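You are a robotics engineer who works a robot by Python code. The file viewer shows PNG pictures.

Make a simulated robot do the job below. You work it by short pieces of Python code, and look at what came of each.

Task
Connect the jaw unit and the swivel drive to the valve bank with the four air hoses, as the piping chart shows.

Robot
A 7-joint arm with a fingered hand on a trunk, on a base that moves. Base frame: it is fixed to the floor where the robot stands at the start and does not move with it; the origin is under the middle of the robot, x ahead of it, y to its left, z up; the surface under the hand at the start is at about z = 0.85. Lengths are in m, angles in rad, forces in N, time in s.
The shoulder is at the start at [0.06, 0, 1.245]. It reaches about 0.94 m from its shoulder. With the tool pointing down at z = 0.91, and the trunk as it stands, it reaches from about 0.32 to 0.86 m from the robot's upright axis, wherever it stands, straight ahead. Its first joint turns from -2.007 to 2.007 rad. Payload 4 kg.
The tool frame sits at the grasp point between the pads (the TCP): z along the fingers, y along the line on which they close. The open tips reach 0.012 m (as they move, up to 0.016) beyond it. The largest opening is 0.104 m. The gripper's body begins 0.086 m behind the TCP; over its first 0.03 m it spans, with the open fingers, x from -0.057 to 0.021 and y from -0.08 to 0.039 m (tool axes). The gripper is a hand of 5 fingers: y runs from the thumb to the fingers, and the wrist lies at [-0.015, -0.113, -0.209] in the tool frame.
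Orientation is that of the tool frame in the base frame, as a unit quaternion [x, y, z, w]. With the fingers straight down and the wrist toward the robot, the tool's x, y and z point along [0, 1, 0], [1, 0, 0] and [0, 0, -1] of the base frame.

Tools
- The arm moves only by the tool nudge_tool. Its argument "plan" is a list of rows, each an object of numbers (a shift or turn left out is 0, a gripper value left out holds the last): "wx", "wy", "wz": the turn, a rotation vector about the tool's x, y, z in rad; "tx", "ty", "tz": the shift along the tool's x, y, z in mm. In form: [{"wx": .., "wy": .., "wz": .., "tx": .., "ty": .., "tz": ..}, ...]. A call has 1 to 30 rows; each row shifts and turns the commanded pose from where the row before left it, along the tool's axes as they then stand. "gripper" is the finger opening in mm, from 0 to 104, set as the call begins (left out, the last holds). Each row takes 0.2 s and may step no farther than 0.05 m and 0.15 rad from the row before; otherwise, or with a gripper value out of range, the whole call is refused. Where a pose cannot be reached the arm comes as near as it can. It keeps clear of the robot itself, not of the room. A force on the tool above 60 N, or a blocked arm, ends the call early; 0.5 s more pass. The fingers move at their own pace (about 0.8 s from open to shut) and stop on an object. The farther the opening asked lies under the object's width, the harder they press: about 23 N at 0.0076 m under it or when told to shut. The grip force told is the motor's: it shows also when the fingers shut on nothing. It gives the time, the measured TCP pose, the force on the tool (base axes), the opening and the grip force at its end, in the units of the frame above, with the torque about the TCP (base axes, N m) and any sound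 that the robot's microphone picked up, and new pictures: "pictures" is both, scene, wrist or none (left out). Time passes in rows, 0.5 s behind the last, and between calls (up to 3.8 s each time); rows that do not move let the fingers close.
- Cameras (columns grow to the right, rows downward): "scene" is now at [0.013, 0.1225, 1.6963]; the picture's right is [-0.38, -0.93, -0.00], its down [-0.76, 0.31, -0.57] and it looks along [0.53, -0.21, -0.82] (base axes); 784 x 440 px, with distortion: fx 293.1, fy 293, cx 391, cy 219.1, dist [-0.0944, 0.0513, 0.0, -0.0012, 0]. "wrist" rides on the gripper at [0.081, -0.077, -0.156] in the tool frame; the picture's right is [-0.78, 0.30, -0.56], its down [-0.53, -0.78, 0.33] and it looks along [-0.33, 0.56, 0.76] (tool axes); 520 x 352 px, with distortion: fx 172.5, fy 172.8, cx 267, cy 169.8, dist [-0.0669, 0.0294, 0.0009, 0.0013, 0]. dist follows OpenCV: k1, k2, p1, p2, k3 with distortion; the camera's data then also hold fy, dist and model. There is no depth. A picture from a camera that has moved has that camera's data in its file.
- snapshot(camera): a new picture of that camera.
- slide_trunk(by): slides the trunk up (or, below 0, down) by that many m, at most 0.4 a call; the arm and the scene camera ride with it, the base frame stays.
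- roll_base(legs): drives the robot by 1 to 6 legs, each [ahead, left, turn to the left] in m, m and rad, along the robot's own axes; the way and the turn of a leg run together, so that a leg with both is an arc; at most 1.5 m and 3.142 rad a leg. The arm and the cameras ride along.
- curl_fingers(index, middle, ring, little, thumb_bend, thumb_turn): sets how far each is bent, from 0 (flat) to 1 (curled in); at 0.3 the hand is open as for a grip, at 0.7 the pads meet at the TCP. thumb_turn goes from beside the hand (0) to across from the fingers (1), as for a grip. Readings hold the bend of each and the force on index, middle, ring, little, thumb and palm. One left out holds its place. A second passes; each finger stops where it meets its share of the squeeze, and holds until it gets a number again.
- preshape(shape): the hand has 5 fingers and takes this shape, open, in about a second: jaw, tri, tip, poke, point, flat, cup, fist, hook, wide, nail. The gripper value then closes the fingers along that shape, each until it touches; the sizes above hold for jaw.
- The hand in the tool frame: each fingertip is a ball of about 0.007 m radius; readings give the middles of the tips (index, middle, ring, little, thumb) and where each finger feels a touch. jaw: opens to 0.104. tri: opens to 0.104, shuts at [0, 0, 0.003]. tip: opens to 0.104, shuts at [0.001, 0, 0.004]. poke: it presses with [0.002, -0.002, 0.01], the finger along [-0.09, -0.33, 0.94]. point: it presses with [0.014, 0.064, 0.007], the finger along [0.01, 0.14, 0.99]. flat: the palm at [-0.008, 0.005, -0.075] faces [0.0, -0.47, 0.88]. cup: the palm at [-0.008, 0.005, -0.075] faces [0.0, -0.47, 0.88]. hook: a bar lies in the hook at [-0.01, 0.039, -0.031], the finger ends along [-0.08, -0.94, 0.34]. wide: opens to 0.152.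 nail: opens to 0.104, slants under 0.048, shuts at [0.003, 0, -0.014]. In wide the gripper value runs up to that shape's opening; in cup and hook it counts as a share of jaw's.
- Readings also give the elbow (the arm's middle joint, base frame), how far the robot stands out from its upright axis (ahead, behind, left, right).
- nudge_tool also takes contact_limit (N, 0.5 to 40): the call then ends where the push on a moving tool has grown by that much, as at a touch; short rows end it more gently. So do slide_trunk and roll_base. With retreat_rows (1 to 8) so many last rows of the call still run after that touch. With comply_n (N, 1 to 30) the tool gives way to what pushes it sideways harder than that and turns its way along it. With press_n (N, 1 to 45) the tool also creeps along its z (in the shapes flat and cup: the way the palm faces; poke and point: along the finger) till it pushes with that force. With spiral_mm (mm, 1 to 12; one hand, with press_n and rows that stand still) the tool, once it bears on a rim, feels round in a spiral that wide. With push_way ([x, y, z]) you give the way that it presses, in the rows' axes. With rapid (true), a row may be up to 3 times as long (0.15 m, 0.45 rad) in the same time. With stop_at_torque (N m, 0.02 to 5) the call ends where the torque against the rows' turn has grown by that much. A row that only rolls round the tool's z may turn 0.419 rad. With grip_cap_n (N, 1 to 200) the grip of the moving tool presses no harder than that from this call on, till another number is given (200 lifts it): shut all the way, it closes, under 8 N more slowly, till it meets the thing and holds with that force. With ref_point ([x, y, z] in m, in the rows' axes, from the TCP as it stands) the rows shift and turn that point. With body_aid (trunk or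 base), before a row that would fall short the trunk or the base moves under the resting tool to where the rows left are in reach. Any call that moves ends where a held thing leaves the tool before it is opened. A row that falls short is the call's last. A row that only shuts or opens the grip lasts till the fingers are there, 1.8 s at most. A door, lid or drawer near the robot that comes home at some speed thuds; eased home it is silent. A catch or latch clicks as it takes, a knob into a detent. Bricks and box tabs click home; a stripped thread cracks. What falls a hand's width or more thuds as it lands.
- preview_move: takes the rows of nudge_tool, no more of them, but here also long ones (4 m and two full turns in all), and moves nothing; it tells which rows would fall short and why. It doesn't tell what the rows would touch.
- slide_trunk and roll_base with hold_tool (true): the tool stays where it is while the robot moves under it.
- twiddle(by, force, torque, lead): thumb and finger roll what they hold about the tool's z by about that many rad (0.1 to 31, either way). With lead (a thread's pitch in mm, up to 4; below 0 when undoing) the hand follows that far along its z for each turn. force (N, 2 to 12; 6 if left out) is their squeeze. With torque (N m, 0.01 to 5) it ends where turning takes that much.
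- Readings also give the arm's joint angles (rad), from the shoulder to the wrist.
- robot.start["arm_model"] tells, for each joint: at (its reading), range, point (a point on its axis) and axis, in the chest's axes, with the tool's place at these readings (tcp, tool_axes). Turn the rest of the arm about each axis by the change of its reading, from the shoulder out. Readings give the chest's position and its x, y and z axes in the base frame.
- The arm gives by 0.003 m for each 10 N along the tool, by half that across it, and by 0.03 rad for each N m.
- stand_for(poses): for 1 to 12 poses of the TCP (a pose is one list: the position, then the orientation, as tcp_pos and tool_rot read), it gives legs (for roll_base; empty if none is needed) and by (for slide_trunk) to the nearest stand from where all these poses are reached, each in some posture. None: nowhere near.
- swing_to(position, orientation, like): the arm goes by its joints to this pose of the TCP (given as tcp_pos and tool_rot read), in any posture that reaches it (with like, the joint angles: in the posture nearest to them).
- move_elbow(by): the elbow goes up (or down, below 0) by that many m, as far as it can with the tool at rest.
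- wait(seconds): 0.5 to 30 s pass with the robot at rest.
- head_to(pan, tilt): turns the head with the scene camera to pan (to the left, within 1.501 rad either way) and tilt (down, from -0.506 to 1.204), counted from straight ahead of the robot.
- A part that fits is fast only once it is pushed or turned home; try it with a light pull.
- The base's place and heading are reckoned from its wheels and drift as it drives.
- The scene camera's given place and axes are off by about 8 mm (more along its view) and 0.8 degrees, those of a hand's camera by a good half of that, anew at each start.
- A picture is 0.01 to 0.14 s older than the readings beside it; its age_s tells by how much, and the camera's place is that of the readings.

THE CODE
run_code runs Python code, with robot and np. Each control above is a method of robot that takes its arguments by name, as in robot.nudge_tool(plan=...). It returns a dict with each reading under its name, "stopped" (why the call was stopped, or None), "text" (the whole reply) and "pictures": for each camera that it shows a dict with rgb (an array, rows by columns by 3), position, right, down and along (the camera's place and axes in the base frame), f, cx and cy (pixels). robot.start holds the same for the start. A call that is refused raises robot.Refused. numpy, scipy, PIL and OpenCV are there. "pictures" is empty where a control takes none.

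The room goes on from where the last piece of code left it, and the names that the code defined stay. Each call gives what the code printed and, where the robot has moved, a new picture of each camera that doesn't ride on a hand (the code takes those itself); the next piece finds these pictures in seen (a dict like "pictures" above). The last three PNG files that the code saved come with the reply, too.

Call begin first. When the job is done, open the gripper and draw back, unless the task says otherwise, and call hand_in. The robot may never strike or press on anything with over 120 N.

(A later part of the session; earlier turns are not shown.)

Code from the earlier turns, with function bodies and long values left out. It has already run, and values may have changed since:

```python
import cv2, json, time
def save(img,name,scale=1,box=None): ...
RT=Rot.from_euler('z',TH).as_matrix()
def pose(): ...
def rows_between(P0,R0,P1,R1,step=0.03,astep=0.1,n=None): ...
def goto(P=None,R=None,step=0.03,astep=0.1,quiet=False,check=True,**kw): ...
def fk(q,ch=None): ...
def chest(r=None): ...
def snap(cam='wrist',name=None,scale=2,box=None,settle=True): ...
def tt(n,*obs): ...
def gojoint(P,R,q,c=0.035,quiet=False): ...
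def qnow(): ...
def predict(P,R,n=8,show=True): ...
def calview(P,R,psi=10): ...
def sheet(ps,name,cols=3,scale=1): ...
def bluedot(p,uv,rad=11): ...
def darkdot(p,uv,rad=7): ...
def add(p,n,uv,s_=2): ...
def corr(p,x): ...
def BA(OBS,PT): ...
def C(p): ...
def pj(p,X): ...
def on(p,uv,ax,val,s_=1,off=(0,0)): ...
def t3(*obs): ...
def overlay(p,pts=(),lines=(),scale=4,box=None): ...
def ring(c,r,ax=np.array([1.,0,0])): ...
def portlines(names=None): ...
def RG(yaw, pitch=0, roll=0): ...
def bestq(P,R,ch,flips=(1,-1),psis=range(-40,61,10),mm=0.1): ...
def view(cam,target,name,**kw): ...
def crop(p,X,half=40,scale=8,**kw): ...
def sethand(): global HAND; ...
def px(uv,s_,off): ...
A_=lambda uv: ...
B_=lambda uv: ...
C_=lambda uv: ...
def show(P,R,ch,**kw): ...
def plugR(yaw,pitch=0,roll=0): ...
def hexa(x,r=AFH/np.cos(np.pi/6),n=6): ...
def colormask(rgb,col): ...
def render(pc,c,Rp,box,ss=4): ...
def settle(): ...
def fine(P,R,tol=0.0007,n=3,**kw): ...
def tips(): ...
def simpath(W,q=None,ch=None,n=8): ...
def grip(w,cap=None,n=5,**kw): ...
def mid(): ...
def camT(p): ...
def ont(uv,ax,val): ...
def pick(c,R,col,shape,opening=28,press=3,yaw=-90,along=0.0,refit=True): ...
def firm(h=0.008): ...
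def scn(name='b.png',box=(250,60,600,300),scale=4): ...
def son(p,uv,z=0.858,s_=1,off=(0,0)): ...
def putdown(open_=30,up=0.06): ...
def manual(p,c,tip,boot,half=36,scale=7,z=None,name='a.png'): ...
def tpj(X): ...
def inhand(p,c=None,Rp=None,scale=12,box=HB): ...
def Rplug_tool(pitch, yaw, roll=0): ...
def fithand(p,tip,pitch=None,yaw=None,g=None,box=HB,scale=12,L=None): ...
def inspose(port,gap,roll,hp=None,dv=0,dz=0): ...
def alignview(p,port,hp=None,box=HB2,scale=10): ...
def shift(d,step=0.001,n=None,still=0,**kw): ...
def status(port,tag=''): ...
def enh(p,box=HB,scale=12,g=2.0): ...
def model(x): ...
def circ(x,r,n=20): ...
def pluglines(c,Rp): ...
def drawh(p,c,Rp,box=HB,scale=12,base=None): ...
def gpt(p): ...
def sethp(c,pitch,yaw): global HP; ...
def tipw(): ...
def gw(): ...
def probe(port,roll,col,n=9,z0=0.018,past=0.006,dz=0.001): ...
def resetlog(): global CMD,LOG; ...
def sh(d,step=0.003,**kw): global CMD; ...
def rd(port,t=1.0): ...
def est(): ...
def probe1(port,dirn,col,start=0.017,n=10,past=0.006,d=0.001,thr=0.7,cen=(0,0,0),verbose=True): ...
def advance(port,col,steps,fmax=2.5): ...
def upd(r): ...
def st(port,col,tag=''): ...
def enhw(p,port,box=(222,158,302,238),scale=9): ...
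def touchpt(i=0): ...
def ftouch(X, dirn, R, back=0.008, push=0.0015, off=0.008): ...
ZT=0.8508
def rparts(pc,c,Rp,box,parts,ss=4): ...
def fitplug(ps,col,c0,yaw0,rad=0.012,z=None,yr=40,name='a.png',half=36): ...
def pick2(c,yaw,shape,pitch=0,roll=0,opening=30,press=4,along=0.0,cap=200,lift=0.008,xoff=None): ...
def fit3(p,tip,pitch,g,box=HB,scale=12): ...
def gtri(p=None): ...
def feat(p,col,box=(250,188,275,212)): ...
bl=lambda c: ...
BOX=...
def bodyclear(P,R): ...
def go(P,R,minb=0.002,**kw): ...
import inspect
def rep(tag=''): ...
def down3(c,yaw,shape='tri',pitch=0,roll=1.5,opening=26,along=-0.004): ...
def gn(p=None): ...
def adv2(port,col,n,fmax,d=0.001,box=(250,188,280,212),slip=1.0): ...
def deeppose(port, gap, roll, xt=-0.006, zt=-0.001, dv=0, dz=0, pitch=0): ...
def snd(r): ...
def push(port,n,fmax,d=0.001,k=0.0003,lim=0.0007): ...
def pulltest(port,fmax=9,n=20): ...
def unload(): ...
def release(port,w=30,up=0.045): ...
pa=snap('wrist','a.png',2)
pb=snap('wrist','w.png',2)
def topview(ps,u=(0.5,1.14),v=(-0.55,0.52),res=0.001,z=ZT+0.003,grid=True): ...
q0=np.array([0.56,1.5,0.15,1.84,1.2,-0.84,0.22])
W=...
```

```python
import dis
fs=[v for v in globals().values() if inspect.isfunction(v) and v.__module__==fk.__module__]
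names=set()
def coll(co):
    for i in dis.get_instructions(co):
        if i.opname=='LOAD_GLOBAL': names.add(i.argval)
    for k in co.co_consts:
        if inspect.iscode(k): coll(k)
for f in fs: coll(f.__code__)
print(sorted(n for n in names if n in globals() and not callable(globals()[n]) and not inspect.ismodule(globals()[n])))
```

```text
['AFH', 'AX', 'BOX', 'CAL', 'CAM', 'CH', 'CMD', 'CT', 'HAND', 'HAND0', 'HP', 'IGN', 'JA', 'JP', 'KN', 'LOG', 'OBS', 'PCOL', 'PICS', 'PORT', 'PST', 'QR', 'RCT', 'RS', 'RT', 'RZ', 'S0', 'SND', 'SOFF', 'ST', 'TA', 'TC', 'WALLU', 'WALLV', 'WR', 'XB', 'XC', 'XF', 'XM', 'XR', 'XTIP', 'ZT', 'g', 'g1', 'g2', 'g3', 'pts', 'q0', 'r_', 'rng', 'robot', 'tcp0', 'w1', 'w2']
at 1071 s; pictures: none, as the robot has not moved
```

```python
am=robot.start['arm_model']; print(type(am), am.keys() if isinstance(am,dict) else '')
js=am['joints'] if isinstance(am,dict) and 'joints' in am else am
try:
    q0=np.array([j['at'] for j in js])
except Exception as e:
    print(e, am)
print(q0); print(fk(qnow(),chest())[0],pose()[0])
KEEP={k:globals()[k] for k in ('q0','tcp0','JA','JP','TA','S0','RZ','WR','RT','CT','BOX','XC','TC','XTIP','XB','XF','XM','XR')}
def chk():
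    for k,v in KEEP.items():
        if globals()[k] is not v: print('restored',k); globals()[k]=v
qh=np.array([0.56,1.5,0.15,1.84,1.2,-0.84,0.22])
for (u_,v_) in ((0.72,-0.2),(0.72,-0.3),(0.8,-0.175),(0.93,-0.1),(0.96,0.1),(0.96,0.25)):
    print('==',u_,v_)
    W=[(np.array([0.85,-0.2,0.96]),RG(0)),(np.array([u_,v_,0.96]),RG(0))]+[(np.array([u_,v_,0.845]),RG(yw)) for yw in (0,45,90)]
    simpath(W,q=qh)
```

```text
<class 'dict'> dict_keys(['at', 'range', 'point', 'axis', 'slides', 'tcp', 'tool_axes'])
string indices must be integers, not 'str' {'at': [1.261, 0.39427, -0.12235, 1.764, -2.315, -1.01997, 1.30725], 'range': [[-1.95477, 1.95477], [-0.31416, 2.70526], [-2.56563, 2.56563], [0.03491, 2.6529], [-2.86234, 2.86234], [-2.00713, 2.00713], [-3.00197, 3.00197]], 'point': [[0.0596, 0.0008, -0.0999], [0.0595, 0.0008, 0.0001], [0.0718, -0.0375, 0.0971], [0.1004, -0.127, 0.3234], [0.1158, -0.2192, 0.2617], [0.1486, -0.4151, 0.1306], [0.1907, -0.4152, 0.0747]], 'axis': [[0.0004, -0.0007, -1.0], [0.9524, 0.3049, 0.0002], [0.1168, -0.3653, 0.9236], [0.9796, 0.1952, -0.0466], [0.1378, -0.8231, -0.5509], [-0.7709, 0.2601, -0.5814], [0.6019, -0.0007, -0.7985]], 'slides': [False, False, False, False, False, False, False], 'tcp': [0.2621, -0.4003, -0.0787], 'tool_axes': [[0.0001, 1.0, -0.0008], [1.0, -0.0001, 0.0002], [0.0002, -0.0008, -1.0]]}
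[ 0.56  1.5   0.15  1.84  1.2  -0.84  0.22]
[ 0.9802 -0.0521  1.8264] [0.839  0.1027 1.0201]
== 0.72 -0.2
[ 0.85 -0.2   0.96] clear 0.107 chest 0.083 margin -2.01 |q6|min 0.09 [-1.18  2.67 -0.52  1.9   4.87  0.38 -0.53] psi -58 (19, 24)
[ 0.72 -0.2   0.96] clear 0.066 chest 0.073 margin -2.08 |q6|min 0.00 [-0.61  2.43  0.03  2.23  4.32 -0.39 -0.38] psi -20 (23, 9)
[ 0.72  -0.2    0.845] clear 0.066 chest 0.078 margin -1.51 |q6|min 0.40 [-0.59  2.77  0.07  1.92  4.37 -0.42 -0.36] psi -21 (18, 9)
[ 0.72  -0.2    0.845] clear 0.069 chest 0.078 margin -1.40 |q6|min 0.48 [-0.58  2.91 -0.09  2.    3.65 -0.87 -0.34] psi -46 (16, 9)
[ 0.72  -0.2    0.845] clear 0.060 chest 0.057 margin -0.71 |q6|min 0.93 [-0.63  3.1  -0.39  1.89  3.18 -1.26 -0.48] psi -79 (7, 9)
== 0.72 -0.3
[ 0.85 -0.2   0.96] clear 0.107 chest 0.083 margin -2.01 |q6|min 0.09 [-1.18  2.67 -0.52  1.9   4.87  0.38 -0.53] psi -58 (19, 24)
[ 0.72 -0.3   0.96] clear 0.115 chest 0.078 margin -2.08 |q6|min 0.17 [-0.25  2.39  0.02  2.1   4.15 -0.39 -0.6 ] psi -18 (23, 9)
[ 0.72  -0.3    0.845] clear 0.163 chest 0.083 margin -1.34 |q6|min 0.40 [-0.23  2.73  0.06  1.81  4.2  -0.43 -0.59] psi -19 (17, 9)
[ 0.72  -0.3    0.845] clear 0.165 chest 0.063 margin -1.21 |q6|min 0.48 [-0.1   2.79 -0.07  1.84  3.35 -0.77 -0.6 ] psi -33 (4, 9)
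[ 0.72  -0.3    0.845] clear 0.162 chest 0.047 margin -0.39 |q6|min 0.80 [-0.09  2.88 -0.32  1.67  2.72 -1.02 -0.7 ] psi -52 (5, 9)
== 0.8 -0.175
[ 0.85 -0.2   0.96] clear 0.107 chest 0.083 margin -2.01 |q6|min 0.09 [-1.18  2.67 -0.52  1.9   4.87  0.38 -0.53] psi -58 (19, 24)
[ 0.8   -0.175  0.96 ] clear 0.081 chest 0.096 margin -2.09 |q6|min 0.01 [-0.95  2.45 -0.16  2.06  4.77 -0.04 -0.62] psi -32 (21, 24)
[ 0.8   -0.175  0.845] clear 0.079 chest 0.095 margin -1.97 |q6|min 0.06 [-0.9   2.77 -0.09  1.77  4.83 -0.1  -0.59] psi -33 (17, 24)
[ 0.8   -0.175  0.845] clear 0.069 chest 0.093 margin -1.72 |q6|min 0.16 [-0.71  2.81 -0.06  1.9   3.74 -0.64 -0.36] psi -35 (17, 9)
[ 0.8   -0.175  0.845] clear 0.072 chest 0.075 margin -0.79 |q6|min 0.70 [-0.68  2.95 -0.31  1.83  3.14 -1.03 -0.47] psi -60 (15, 9)
== 0.93 -0.1
[ 0.85 -0.2   0.96] clear 0.107 chest 0.083 margin -2.01 |q6|min 0.09 [-1.18  2.67 -0.52  1.9   4.87  0.38 -0.53] psi -58 (19, 24)
[ 0.93 -0.1   0.96] clear 0.092 chest 0.029 margin -1.97 |q6|min 0.46 [-1.5   2.85 -0.76  1.68  4.62  0.81  0.06] psi -75 (8, 24)
[ 0.93  -0.1    0.845] clear 0.029 chest -0.000 margin -1.78 |q6|min 0.78 [-1.45  3.11 -0.72  1.4   4.64  0.79  0.27] psi -80 (8, 24)
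[ 0.93  -0.1    0.845] clear 0.034 chest 0.001 margin -1.87 |q6|min 0.05 [-0.91  2.73 -0.04  1.64  4.11 -0.27 -0.61] psi -25 (17, 37)
[ 0.93  -0.1    0.845] clear 0.107 chest 0.102 margin -1.11 |q6|min 0.33 [-0.65  2.73 -0.02  1.65  3.14 -0.58 -0.65] psi -25 (17, 37)
== 0.96 0.1
[ 0.85 -0.2   0.96] clear 0.107 chest 0.083 margin -2.01 |q6|min 0.09 [-1.18  2.67 -0.52  1.9   4.87  0.38 -0.53] psi -58 (19, 24)
[0.96 0.1  0.96] clear 0.062 chest 0.005 margin -1.94 |q6|min 0.52 [-1.78  2.89 -0.85  1.39  4.46  1.2   0.56] psi -77 (13, 24)
[0.96  0.1   0.845] clear 0.004 chest -0.037 margin -1.62 |q6|min 1.17 [-1.68  3.12 -0.83  1.08  4.48  1.17  0.76] psi -79 (9, 24)
[0.96  0.1   0.845] clear -0.002 chest -0.040 margin -1.69 |q6|min 0.41 [-1.75  2.99 -0.55  1.44  4.55  0.41 -0.12] psi -66 (13, 37)
[0.96  0.1   0.845] clear 0.044 chest -0.002 margin -1.67 |q6|min 0.03 [-1.2   2.72 -0.02  1.59  3.62 -0.37 -0.59] psi -24 (17, 37)
== 0.96 0.25
[ 0.85 -0.2   0.96] clear 0.107 chest 0.083 margin -2.01 |q6|min 0.09 [-1.18  2.67 -0.52  1.9   4.87  0.38 -0.53] psi -58 (19, 24)
[0.96 0.25 0.96] clear 0.062 chest 0.002 margin -1.92 |q6|min 0.57 [-1.82  2.91 -0.9   0.99  4.38  1.49  0.9 ] psi -75 (12, 24)
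[0.96  0.25  0.845] clear -0.000 chest -0.034 margin -1.53 |q6|min 1.47 [-1.63  3.14 -0.92  0.56  4.37  1.49  1.13] psi -76 (9, 24)
[0.96  0.25  0.845] clear -0.025 chest -0.042 margin -1.54 |q6|min 0.82 [-1.95  3.1  -0.78  1.12  4.41  0.82  0.36] psi -77 (13, 24)
[0.96  0.25  0.845] clear -0.022 chest -0.019 margin -1.56 |q6|min 0.02 [-1.6   2.78 -0.15  1.4   4.03 -0.07 -0.58] psi -32 (15, 37)
at 1071 s; pictures: none, as the robot has not moved
```

```python
q0=np.array(am['at']); KEEP['q0']=q0
print(fk(qnow(),chest())[0],pose()[0])
for (u_,v_) in ((0.72,-0.2),(0.72,-0.3),(0.8,-0.175),(0.93,-0.1),(0.96,0.1),(0.96,0.25)):
    print('==',u_,v_)
    W=[(np.array([0.85,-0.2,0.96]),RG(0)),(np.array([u_,v_,0.96]),RG(0))]+[(np.array([u_,v_,0.845]),RG(yw)) for yw in (0,45,90)]
    simpath(W,q=qh)
```

```text
[0.8386 0.102  1.0212] [0.839  0.1027 1.0201]
== 0.72 -0.2
[ 0.85 -0.2   0.96] clear 0.119 chest 0.103 margin 0.81 |q6|min 0.81 [ 0.46  1.26  0.21  1.82  1.31 -0.81 -0.18] psi 14 (23, 24)
[ 0.72 -0.2   0.96] clear 0.066 chest 0.073 margin 0.50 |q6|min 0.81 [ 0.56  1.3   0.13  2.15  0.89 -0.92  0.26] psi 10 (23, 24)
[ 0.72  -0.2    0.845] clear 0.067 chest 0.074 margin 0.54 |q6|min 0.93 [ 0.55  1.64  0.1   1.85  0.83 -0.94  0.3 ] psi 11 (23, 9)
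[ 0.72  -0.2    0.845] clear 0.078 chest 0.063 margin 0.73 |q6|min 0.95 [ 0.51  1.7  -0.15  1.92  0.07 -1.09  0.31] psi -18 (23, 9)
[ 0.72  -0.2    0.845] clear 0.106 chest 0.057 margin 0.74 |q6|min 1.11 [ 0.44  1.77 -0.45  1.82 -0.58 -1.25  0.22] psi -48 (24, 9)
== 0.72 -0.3
[ 0.85 -0.2   0.96] clear 0.119 chest 0.103 margin 0.81 |q6|min 0.81 [ 0.46  1.26  0.21  1.82  1.31 -0.81 -0.18] psi 14 (23, 24)
[ 0.72 -0.3   0.96] clear 0.134 chest 0.078 margin 0.63 |q6|min 0.76 [ 0.76  1.25  0.03  2.02  0.74 -0.76  0.12] psi 2 (23, 24)
[ 0.72  -0.3    0.845] clear 0.164 chest 0.062 margin 0.66 |q6|min 0.77 [ 0.76  1.59  0.03  1.73  0.7  -0.8   0.16] psi 3 (23, 24)
[ 0.72  -0.3    0.845] clear 0.170 chest 0.052 margin 0.88 |q6|min 0.81 [ 0.86  1.62 -0.14  1.76 -0.19 -0.9   0.16] psi -13 (23, 9)
[ 0.72  -0.3    0.845] clear 0.196 chest 0.047 margin 0.90 |q6|min 0.91 [ 0.88  1.64 -0.33  1.6  -0.99 -0.97  0.18] psi -28 (3, 9)
== 0.8 -0.175
[ 0.85 -0.2   0.96] clear 0.119 chest 0.103 margin 0.81 |q6|min 0.81 [ 0.46  1.26  0.21  1.82  1.31 -0.81 -0.18] psi 14 (23, 24)
[ 0.8   -0.175  0.96 ] clear 0.087 chest 0.143 margin 0.67 |q6|min 0.82 [ 0.44  1.27  0.21  1.98  1.19 -0.86  0.03] psi 14 (23, 24)
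[ 0.8   -0.175  0.845] clear 0.090 chest 0.091 margin 0.70 |q6|min 0.86 [ 0.41  1.6   0.17  1.69  1.1  -0.86  0.1 ] psi 15 (19, 24)
[ 0.8   -0.175  0.845] clear 0.101 chest 0.088 margin 0.83 |q6|min 0.86 [ 0.41  1.62 -0.03  1.82  0.25 -0.93  0.18] psi -3 (23, 9)
[ 0.8   -0.175  0.845] clear 0.109 chest 0.082 margin 0.83 |q6|min 0.94 [ 0.45  1.64 -0.26  1.76 -0.56 -1.    0.14] psi -25 (24, 9)
== 0.93 -0.1
[ 0.85 -0.2   0.96] clear 0.119 chest 0.103 margin 0.81 |q6|min 0.81 [ 0.46  1.26  0.21  1.82  1.31 -0.81 -0.18] psi 14 (23, 24)
[ 0.93 -0.1   0.96] clear 0.092 chest 0.140 margin 0.85 |q6|min 0.83 [ 0.28  1.33  0.36  1.6   1.59 -0.98 -0.34] psi 23 (20, 24)
[ 0.93  -0.1    0.845] clear 0.092 chest 0.097 margin 1.04 |q6|min 0.92 [ 0.22  1.64  0.31  1.32  1.53 -0.92 -0.31] psi 23 (5, 24)
[ 0.93  -0.1    0.845] clear 0.100 chest 0.100 margin 1.08 |q6|min 0.70 [ 0.2   1.58  0.1   1.56  0.69 -0.7  -0.12] psi 8 (18, 37)
[ 0.93  -0.1    0.845] clear 0.123 chest 0.095 margin 1.05 |q6|min 0.63 [ 0.41  1.58  0.06  1.57 -0.33 -0.63 -0.1 ] psi 5 (18, 37)
== 0.96 0.1
[ 0.85 -0.2   0.96] clear 0.119 chest 0.103 margin 0.81 |q6|min 0.81 [ 0.46  1.26  0.21  1.82  1.31 -0.81 -0.18] psi 14 (23, 24)
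[0.96 0.1  0.96] clear 0.062 chest 0.127 margin 0.75 |q6|min 0.87 [-0.06  1.46  0.56  1.31  1.8  -1.26 -0.33] psi 35 (4, 24)
[0.96  0.1   0.845] clear 0.062 chest 0.085 margin 0.76 |q6|min 1.18 [-0.14  1.75  0.51  1.01  1.76 -1.18 -0.36] psi 36 (6, 24)
[0.96  0.1   0.845] clear 0.070 chest 0.087 margin 0.87 |q6|min 0.83 [-0.18  1.63  0.28  1.36  1.22 -0.83 -0.39] psi 21 (16, 37)
[0.96  0.1   0.845] clear 0.119 chest 0.102 margin 1.09 |q6|min 0.64 [-0.07  1.59  0.15  1.52  0.29 -0.64 -0.26] psi 12 (17, 37)
== 0.96 0.25
[ 0.85 -0.2   0.96] clear 0.119 chest 0.103 margin 0.81 |q6|min 0.81 [ 0.46  1.26  0.21  1.82  1.31 -0.81 -0.18] psi 14 (23, 24)
[0.96 0.25 0.96] clear 0.062 chest 0.095 margin 0.55 |q6|min 0.89 [-0.36  1.6   0.67  0.92  1.9  -1.46 -0.38] psi 42 (5, 24)
[0.96  0.25  0.845] clear 0.062 chest 0.039 margin 0.45 |q6|min 1.40 [-0.49  1.93  0.65  0.48  1.89 -1.4  -0.51] psi 42 (7, 24)
[0.96  0.25  0.845] clear 0.070 chest 0.045 margin 0.54 |q6|min 0.99 [-0.43  1.72  0.44  1.04  1.5  -0.99 -0.61] psi 31 (6, 24)
[0.96  0.25  0.845] clear 0.117 chest 0.075 margin 1.00 |q6|min 0.60 [-0.39  1.62  0.22  1.32  0.78 -0.6  -0.51] psi 17 (17, 37)
at 1071 s; pictures: none, as the robot has not moved
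```

```python
upd(robot.preshape(shape='nail')); grip(24); sethand()
R=RG(-88,0,0); X=np.array([0.756,0.135,ZT+0.008]); m=mid(); Pg=X-R@m
simpath([(Pg+[0.02,0,0.1],R),(Pg+[0,0,0.03],R),(Pg,R),(Pg+[-0.005,-0.06,0.05],R),(np.array([0.78,0.03,1.10]),R),(np.array([0.74,-0.17,1.10]),R),(np.array([0.72,-0.18,1.0]),R),(np.array([0.68,-0.30,0.86]),R)])
print(bodyclear(Pg,R), BOX)
```

```text
[0.7752 0.1374 0.9445] clear 0.065 chest 0.130 margin 0.26 |q6|min 0.95 [ 0.07  1.44  0.54  1.56  2.6  -0.95  0.66] psi 36 (37, 23)
[0.7552 0.1374 0.8745] clear 0.036 chest 0.106 margin 0.26 |q6|min 0.87 [ 0.03  1.61  0.49  1.46  2.57 -0.87  0.65] psi 37 (37, 23)
[0.7552 0.1374 0.8445] clear 0.031 chest 0.095 margin 0.30 |q6|min 0.87 [ 0.02  1.69  0.48  1.38  2.56 -0.87  0.62] psi 37 (37, 23)
[0.7502 0.0774 0.8945] clear 0.024 chest 0.098 margin 0.31 |q6|min 0.84 [ 0.16  1.53  0.44  1.59  2.53 -0.84  0.59] psi 32 (37, 23)
[0.78 0.03 1.1 ] clear 0.048 chest 0.125 margin 0.19 |q6|min 0.86 [ 0.38  1.    0.61  1.86  2.68 -1.13  0.49] psi 29 (31, 23)
[ 0.74 -0.17  1.1 ] clear 0.059 chest 0.117 margin 0.21 |q6|min 1.12 [ 0.77  0.92  0.44  1.9   2.49 -1.13  0.11] psi 20 (30, 23)
[ 0.72 -0.18  1.  ] clear 0.143 chest 0.120 margin 0.39 |q6|min 0.96 [ 0.74  1.18  0.32  1.82  2.36 -0.96  0.17] psi 19 (30, 23)
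[ 0.68 -0.3   0.86] clear 0.172 chest 0.061 margin 0.53 |q6|min 0.88 [ 0.9   1.56  0.17  1.4   2.24 -0.88 -0.05] psi 12 (3, 23)
0.019066564759546826 [((0.798, 0.193, 0.85), (0.868, 0.292, 0.925)), ((0.83, 0.215, 0.85), (0.86, 0.268, 0.947)), ((0.797, -0.112, 0.85), (0.875, 0.08, 0.923)), ((0.82, -0.105, 0.85), (0.87, 0.07, 0.937)), ((0.797, -0.328, 0.85), (0.872, -0.232, 0.923)), ((0.825, -0.296, 0.85), (0.86, -0.26, 0.942))]
at 1076 s; pictures: scene
```

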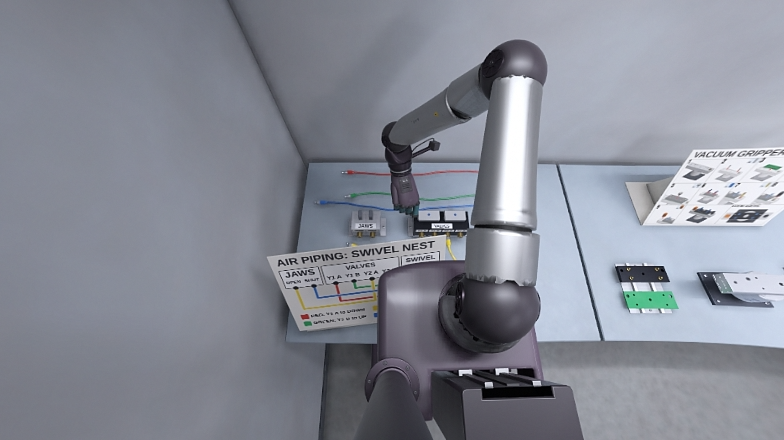

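```python
go(Pg+[0.02,0,0.1],R); go(Pg+[0,0,0.03],R,step=0.01,contact_limit=3)
p=snap('wrist','w.png',2)
def hosepts(p,col,near,rad=0.06,z=ZT+0.0025):
    m=colormask(p['rgb'],col); ys,xs=np.nonzero(m>0.6); X=np.array([on(p,(x,y),2,z) for x,y in zip(xs,ys)]); k=np.linalg.norm(X[:,:2]-near[:2],axis=1)<rad; return X[k]
H=hosepts(p,'yellow',X,0.07); 
for v_ in np.arange(0.07,0.2,0.015):
    k=np.abs(H[:,1]-v_)<0.005
    if k.sum()>2: print('%.3f %.4f %d'%(v_,np.median(H[k,0]),k.sum()))
```

```text
P [0.774  0.1387 0.942 ] err 0.0031 0.002 q [ 0.13  1.48  0.62  1.56  2.49 -0.99  0.73] psi 42 clr 0.066 F [ 0.6 -0.9 -0.2] g 0.1 0.0243  []
P [0.757  0.1382 0.876 ] err 0.0025 0.003 q [ 0.09  1.64  0.57  1.46  2.44 -0.92  0.72] psi 43 clr 0.038 F [ 0.1 -0.6  0.3] g 0.0 0.0243  []
0.070 0.7443 38
0.085 0.7492 41
0.100 0.7525 38
0.115 0.7533 38
0.130 0.7545 35
0.145 0.7553 20
0.175 0.7548 23
at 1081 s; pictures: scene, w.png
```

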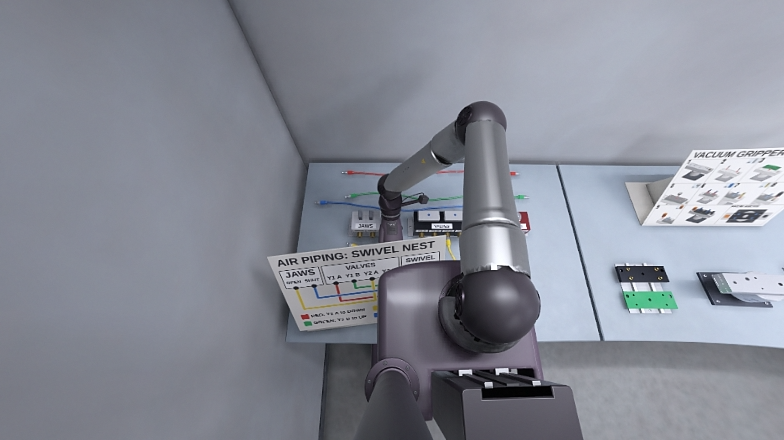

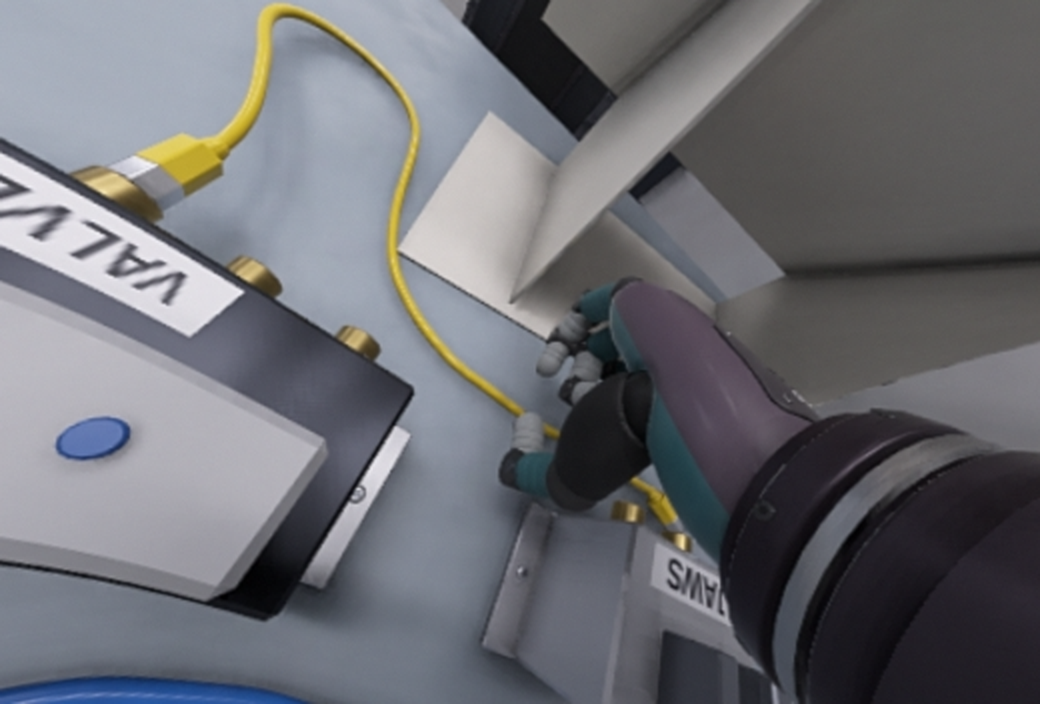

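```python
def hosepick(X,yaw,roll=-2,opening=16,cap=8):
    R=RG(yaw,0,roll); grip(opening); m=mid(); m[0]=0.005; Pg=np.array([X[0],X[1],ZT+0.008])-R@m
    goto(Pg+[0,0,0.012],R,step=0.008,quiet=True); settle(); goto(Pg+[0,0,0.010],R,quiet=True)
    upd(robot.nudge_tool(plan=rows_between(*pose(),Pg+[0,0,-0.007],R,0.002),contact_limit=3))
    upd(robot.nudge_tool(plan=[{}]*3,press_n=3)); rep('down')
    grip(0,cap=cap,n=7,press_n=3); rep('shut')
    shift([0,0,0.012],step=0.004); settle(); rep('lift'); sethand()
hosepick((0.755,0.14),-88)
p=snap('wrist','w.png',2,settle=False)
```

```text
down t1088 w 0.0164 g 0.2 ff [1.6, 0.0, 0.0, 0.0, 2.5, 0.0] F [-0.  -0.6  2. ] 
    touch [[5.9, 11.7, -7.9], None, [2.6, -17.4, -8.6]] tips [[2.7, 14.6, -14.5], [-8.7, -4.7, -47.3], [3.1, -15.9, -15.5]]
shut t1090 w 0.0002 g 8.2 ff [1.7, 0.0, 0.0, 0.0, 0.9, 0.0] F [-0.3 -0.3  3.1] 
    touch [[6.9, 5.8, -7.2], None, [2.0, -9.4, -7.5]] tips [[8.6, 2.8, -14.4], [-8.1, -3.4, -53.3], [4.2, -13.1, -14.6]]
lift t1091 w 0.0002 g 7.9 ff [0.0, 0.0, 0.1, 0.0, 0.0, 0.0] F [ 0.1 -0.2 -0.1] 
    touch [None, None, None] tips [[9.2, 1.8, -13.0], [-8.4, -2.7, -57.8], [4.2, -13.1, -14.6]]
at 1091 s; pictures: scene, w.png
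```

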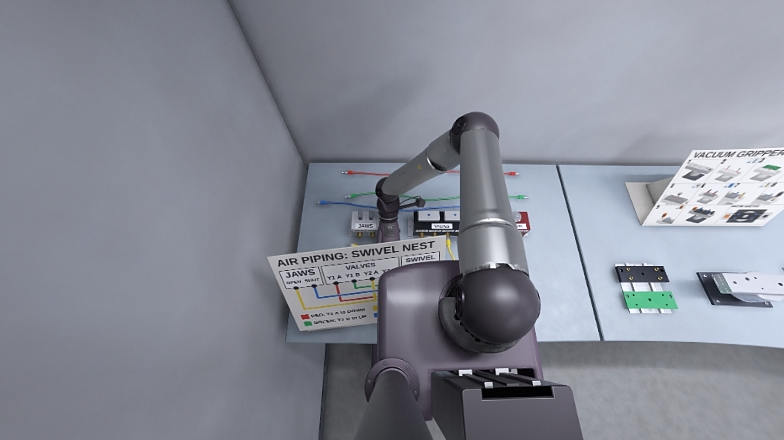

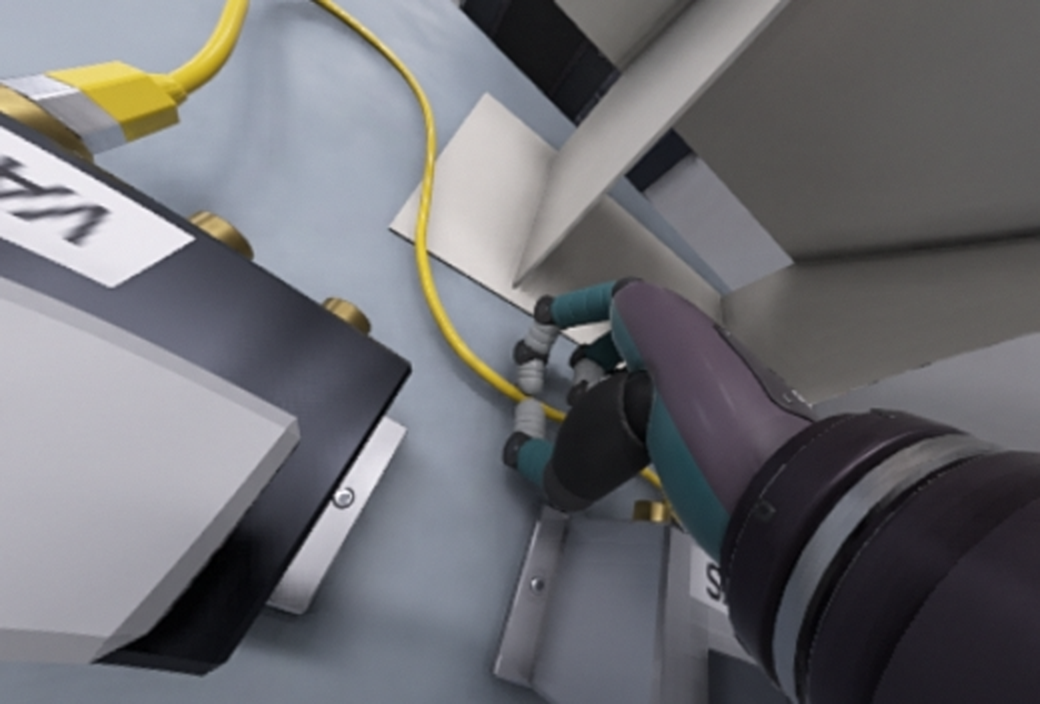

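```python
pa=p
shift([0,0,0.02],step=0.004); p=snap('wrist','w.png',2); rep()
sheet([enh(pa,(228,160,308,240),8),enh(p,(228,160,308,240),8)],'a.png',2)
```

```text
t1093 w 0.0002 g 8.2 ff [0.0, 0.0, 0.0, 0.1, 0.0, 0.0] F [-0.3 -0.1  0. ] 
    touch [None, None, None] tips [[9.2, 1.8, -13.0], [-8.4, -2.7, -57.8], [4.2, -13.1, -14.6]]
at 1093 s; pictures: scene, w.png, a.png
```

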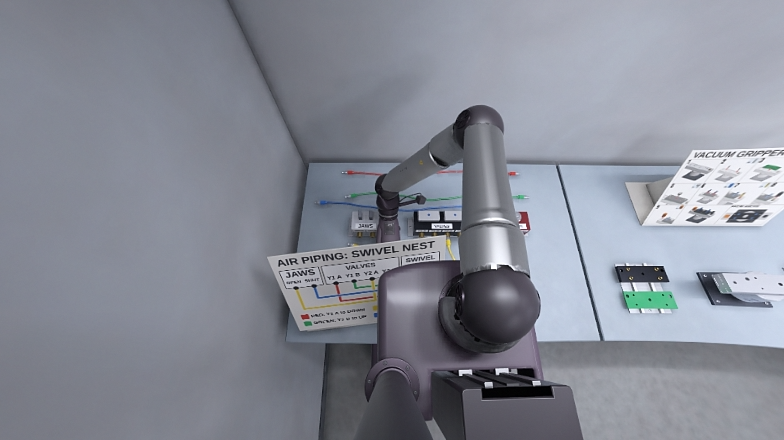

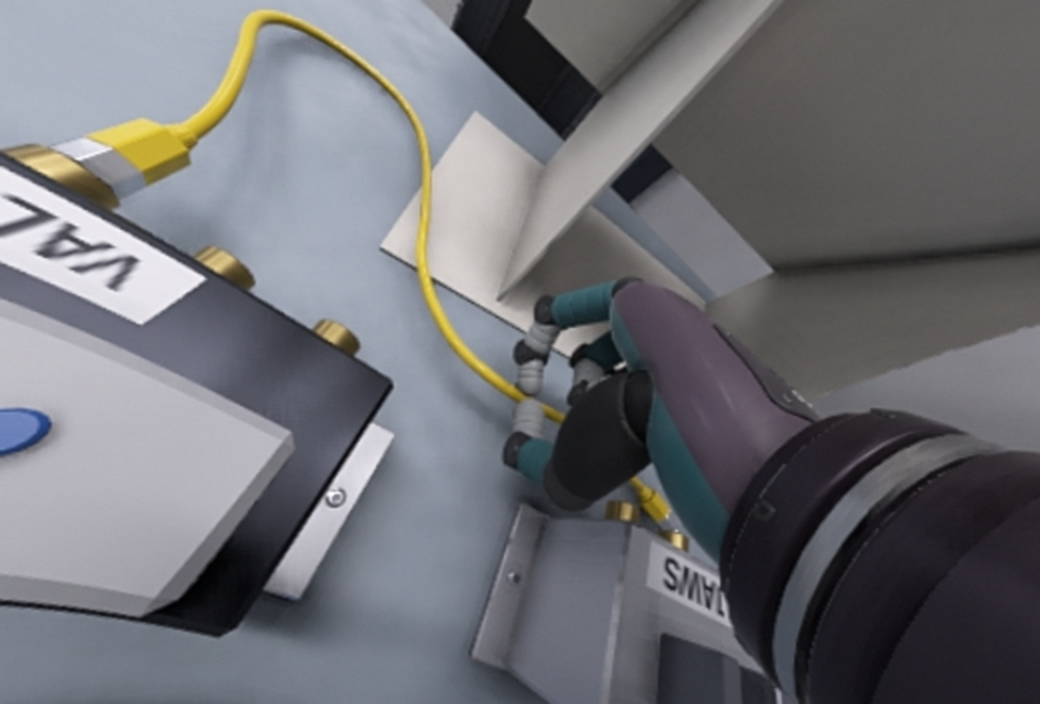

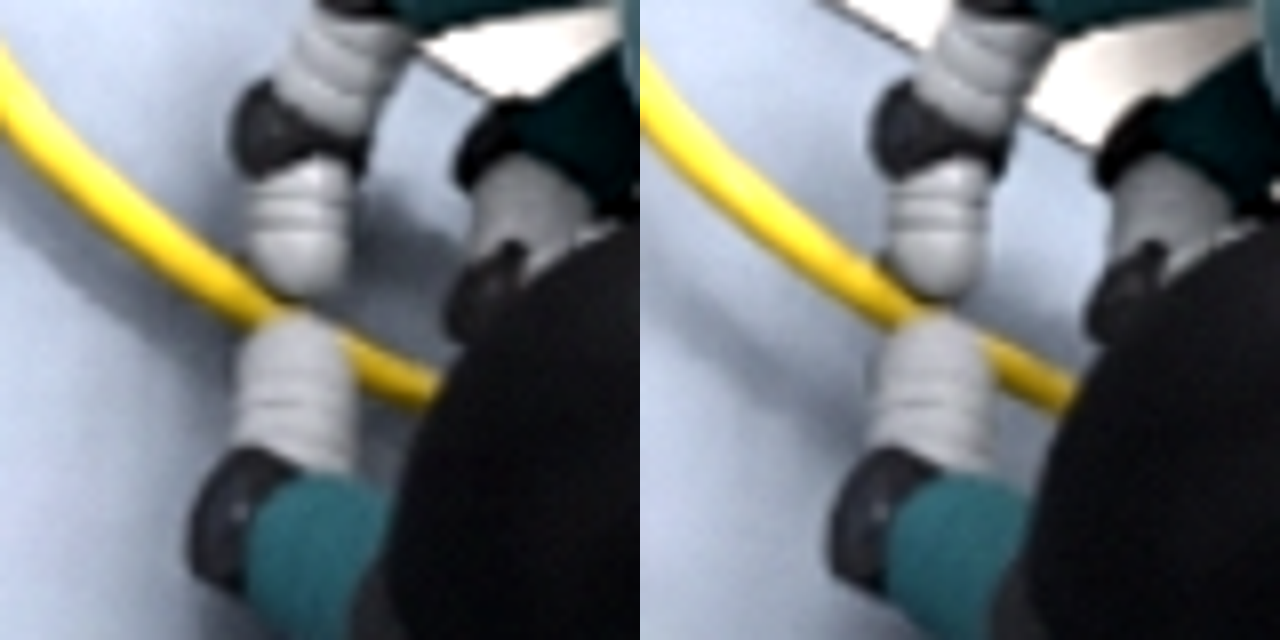

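```python
R=pose()[1]
go(np.array([0.755,0.125,0.95]),R,step=0.008); go(np.array([0.76,0.04,0.975]),R,step=0.008); pa=snap()
go(np.array([0.775,0.02,1.07]),R,step=0.008); p=snap('wrist','w.png',2); save(pa['rgb'],'a.png',2)
```

```text
P [0.7534 0.1255 0.9511] err 0.0020 0.003 q [ 0.18  1.48  0.63  1.63  2.47 -0.99  0.76] psi 43 clr 0.050 F [ 0.6 -0.2 -0.2] g 7.8 0.0002  []
P [0.7613 0.0397 0.9754] err 0.0013 0.000 q [ 0.36  1.36  0.57  1.73  2.45 -1.02  0.62] psi 37 clr 0.072 F [ 0.5 -0.1  0.3] g 8.0 0.0002  []
P [0.7752 0.0205 1.0691] err 0.0010 0.001 q [ 0.47  1.14  0.68  1.83  2.54 -1.17  0.57] psi 37 clr 0.075 F [ 0.7 -0.   0.3] g 8.2 0.0002  []
at 1104 s; pictures: scene, w.png, a.png
```

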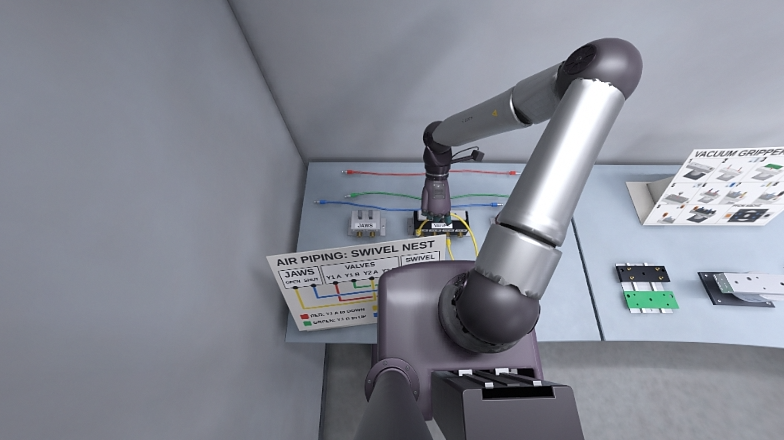

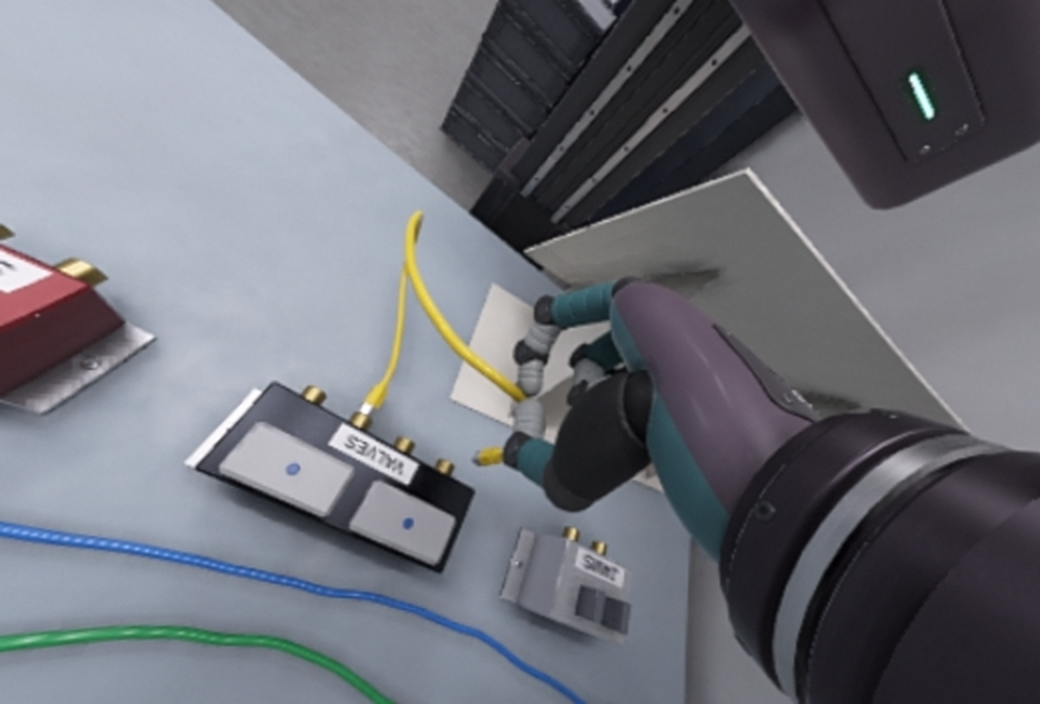

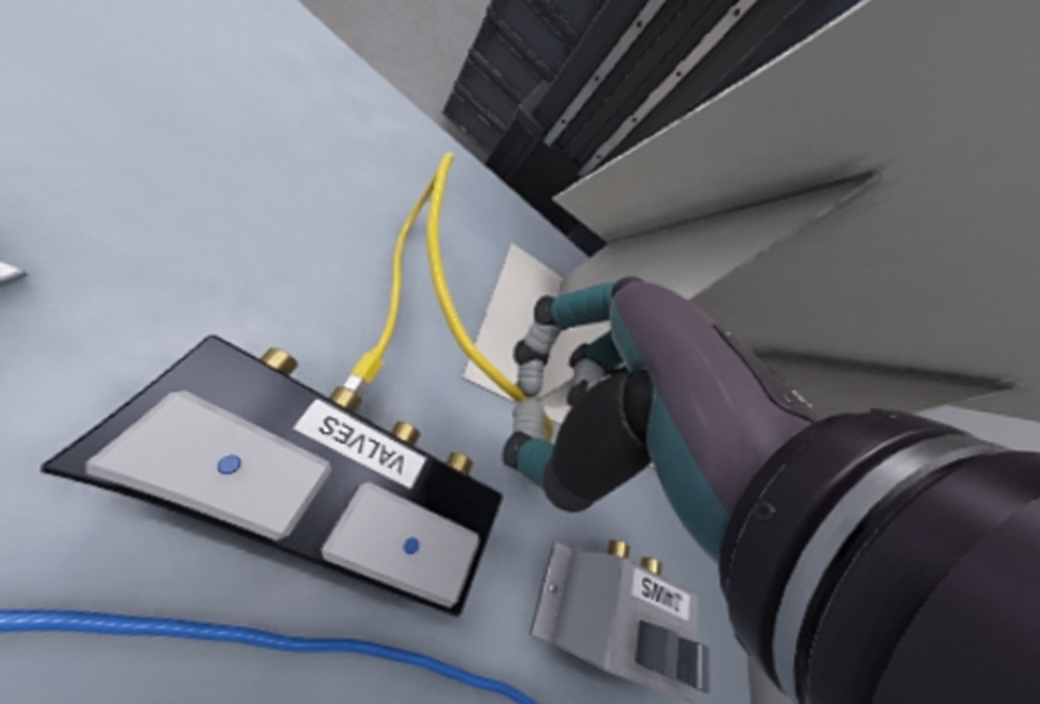

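```python
go(np.array([0.765,-0.02,1.095]),R,step=0.008); go(np.array([0.72,-0.22,1.095]),R,step=0.01); settle(); pa=snap()
go(np.array([0.715,-0.225,0.985]),R,step=0.008); pb=snap()
go(np.array([0.675,-0.315,0.875]),R,step=0.008); p=snap('wrist','w.png',2); sheet([pa,pb],'a.png',2)
```

```text
P [ 0.766  -0.0226  1.0954] err 0.0028 0.007 q [ 0.58  1.04  0.68  1.9   2.53 -1.2   0.49] psi 34 clr 0.059 F [ 0.7 -0.4 -0.7] g 7.8 0.0002  []
P [ 0.7169 -0.2171  1.0969] err 0.0047 0.003 q [ 0.95  0.97  0.52  1.88  2.35 -1.22  0.09] psi 25 clr 0.180 F [-0.4  0.2  0. ] g 7.5 0.0002  []
P [ 0.7152 -0.2243  0.9815] err 0.0036 0.006 q [ 0.89  1.27  0.4   1.73  2.22 -1.08  0.17] psi 25 clr 0.198 F [-0.4  1.1  0.8] g 8.0 0.0002  []
P [ 0.6759 -0.3164  0.8763] err 0.0021 0.003 q [ 1.    1.55  0.28  1.4   2.12 -1.01 -0.02] psi 20 clr 0.218 F [-0.3 -0.6  0. ] g 8.2 0.0002  []
at 1127 s; pictures: scene, w.png, a.png
```

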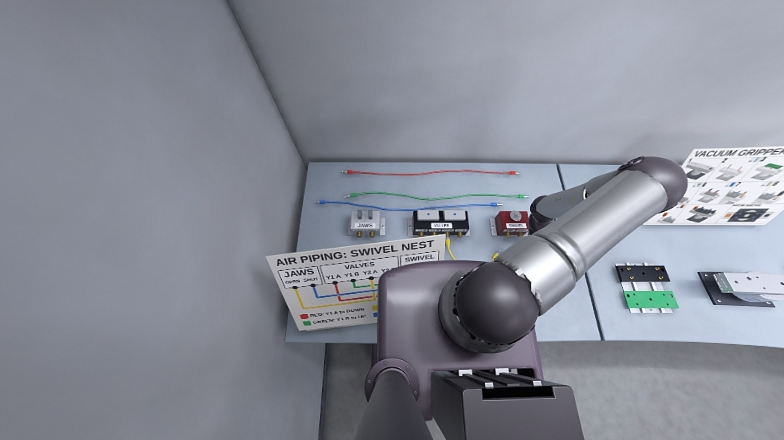

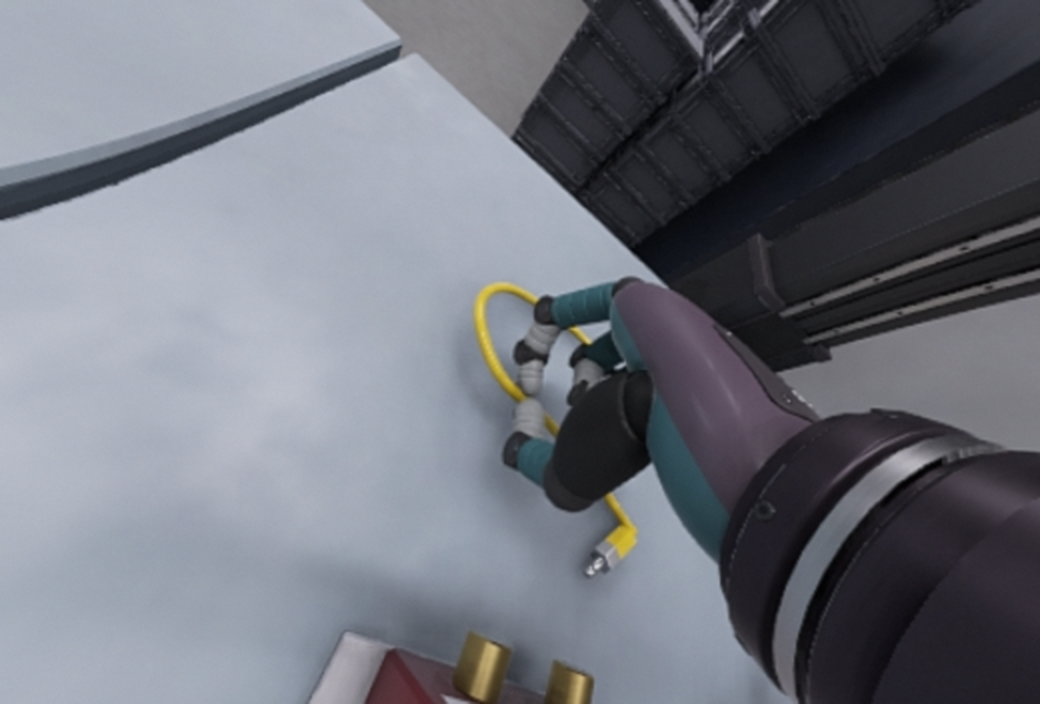

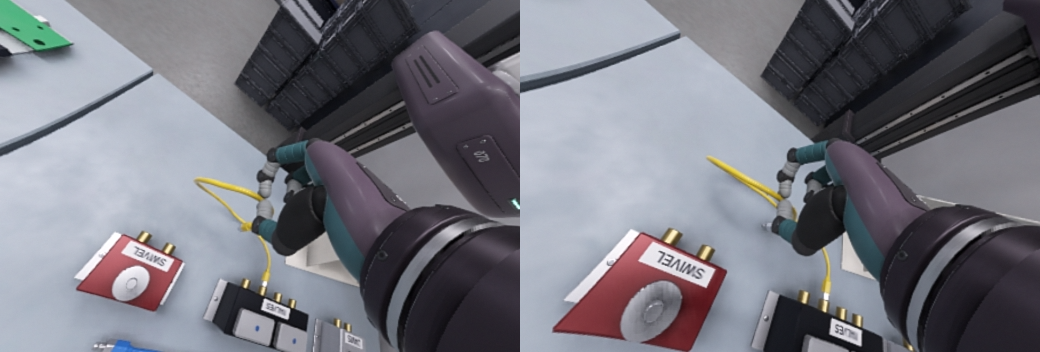

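```python
go(np.array([0.675,-0.315,0.852]),R,step=0.006); grip(26); shift([0,0,0.07],step=0.01)
go(np.array([0.69,-0.235,0.91]),RG(-20),step=0.012); p=snap('wrist','w.png',2)
sheet(topview([p],u=(0.5,0.9),v=(-0.45,0.1)),'b.png',1,2)
```

```text
P [ 0.6749 -0.3143  0.8513] err 0.0010 0.009 q [ 0.99  1.61  0.27  1.34  2.11 -1.01 -0.02] psi 20 clr 0.213 F [0.6 0.4 0.3] g 7.8 0.0002  []
P [ 0.6893 -0.2344  0.9137] err 0.0038 0.002 q [ 0.59  1.42  0.07  1.98  1.1  -0.8   0.34] psi 6 clr 0.109 F [-0.2 -1.   0.1] g 0.0 0.0264  []
at 1137 s; pictures: scene, w.png, b.png
```

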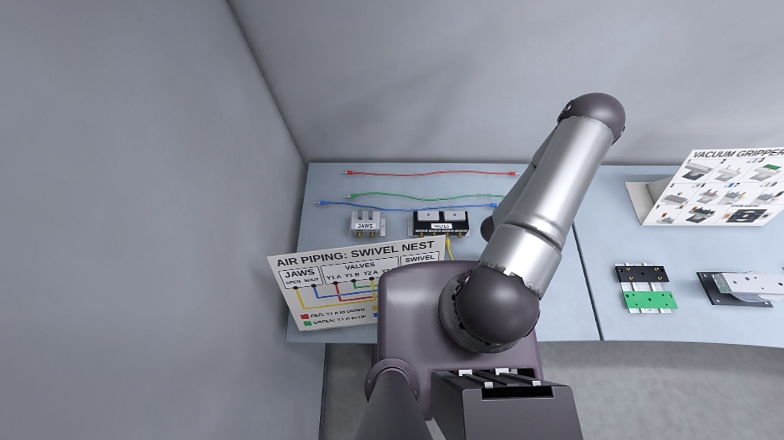

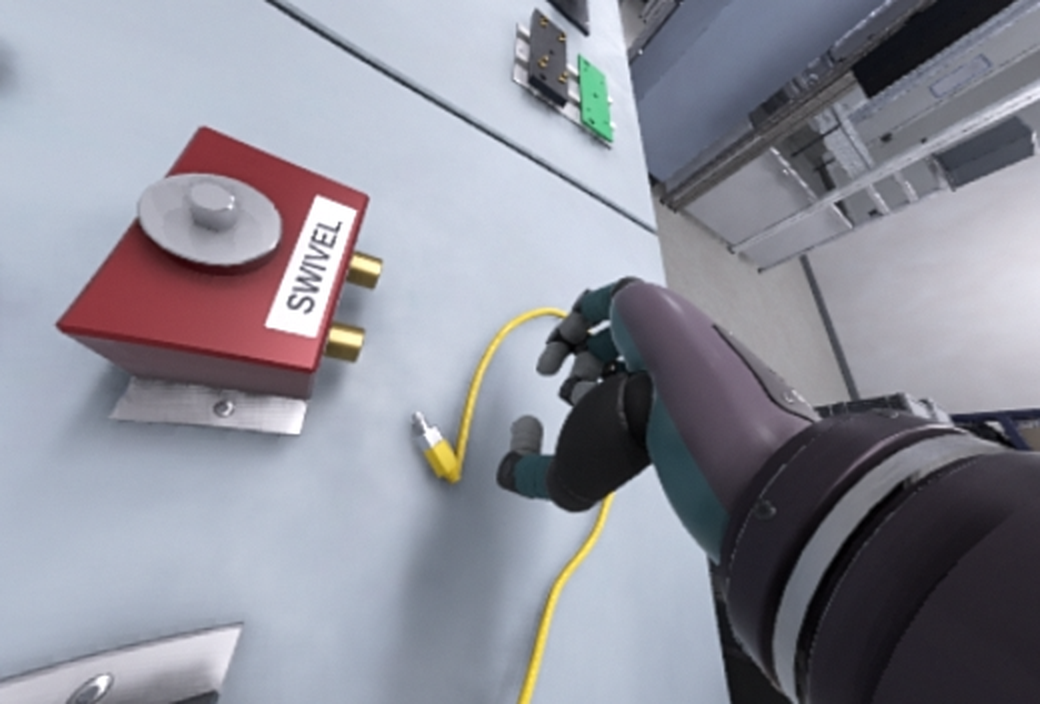

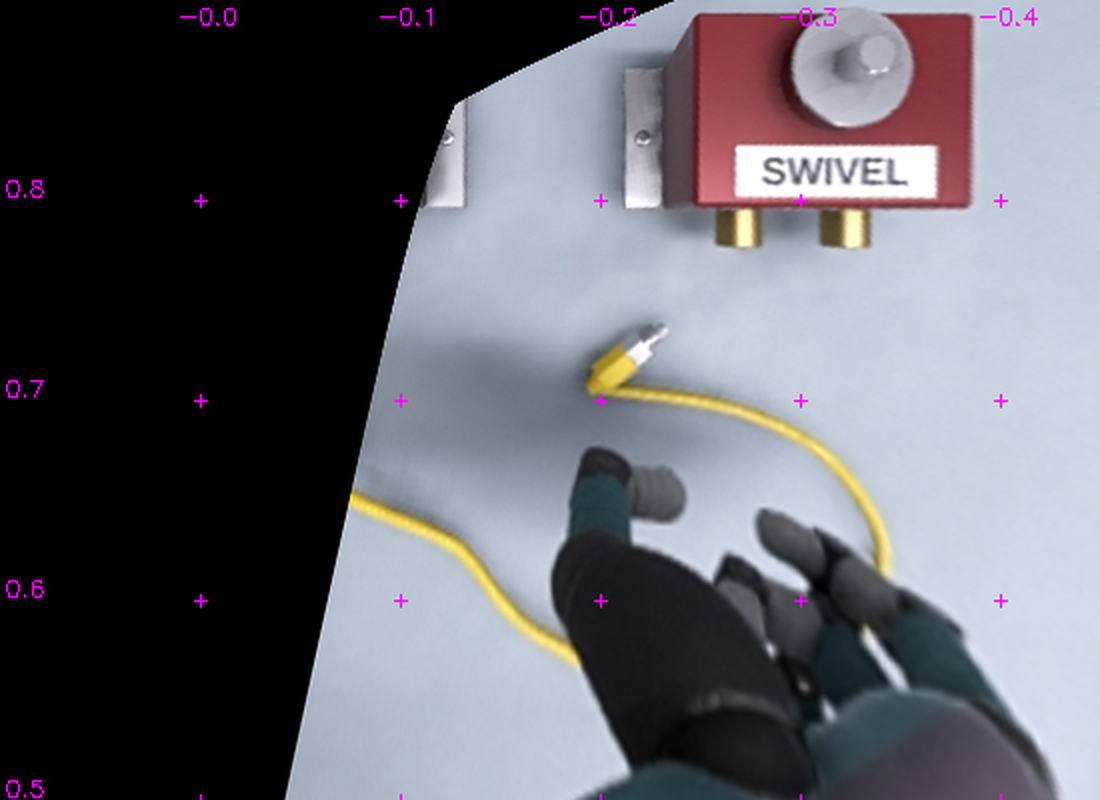

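```python
grip(22); R=RG(-50,0,0); m=mid(); c=np.array([0.7195,-0.211,ZT+0.007])
go(c-R@m+[0,0,0.03],R,step=0.01); p2=snap()
c,y=fitplug([p,p2],'yellow',c,-50,rad=0.006,yr=20)
```

```text
P [ 0.7181 -0.2106  0.8735] err 0.0017 0.005 q [ 0.64  1.53  0.23  1.7   1.7  -0.86  0.18] psi 19 clr 0.159 F [ 0.3  0.2 -0.4] g 0.0 0.0211  []
yellow fit [ 0.7209 -0.2117  0.8578] yaw -46.9 cost -376
at 1141 s; pictures: scene, a.png
```

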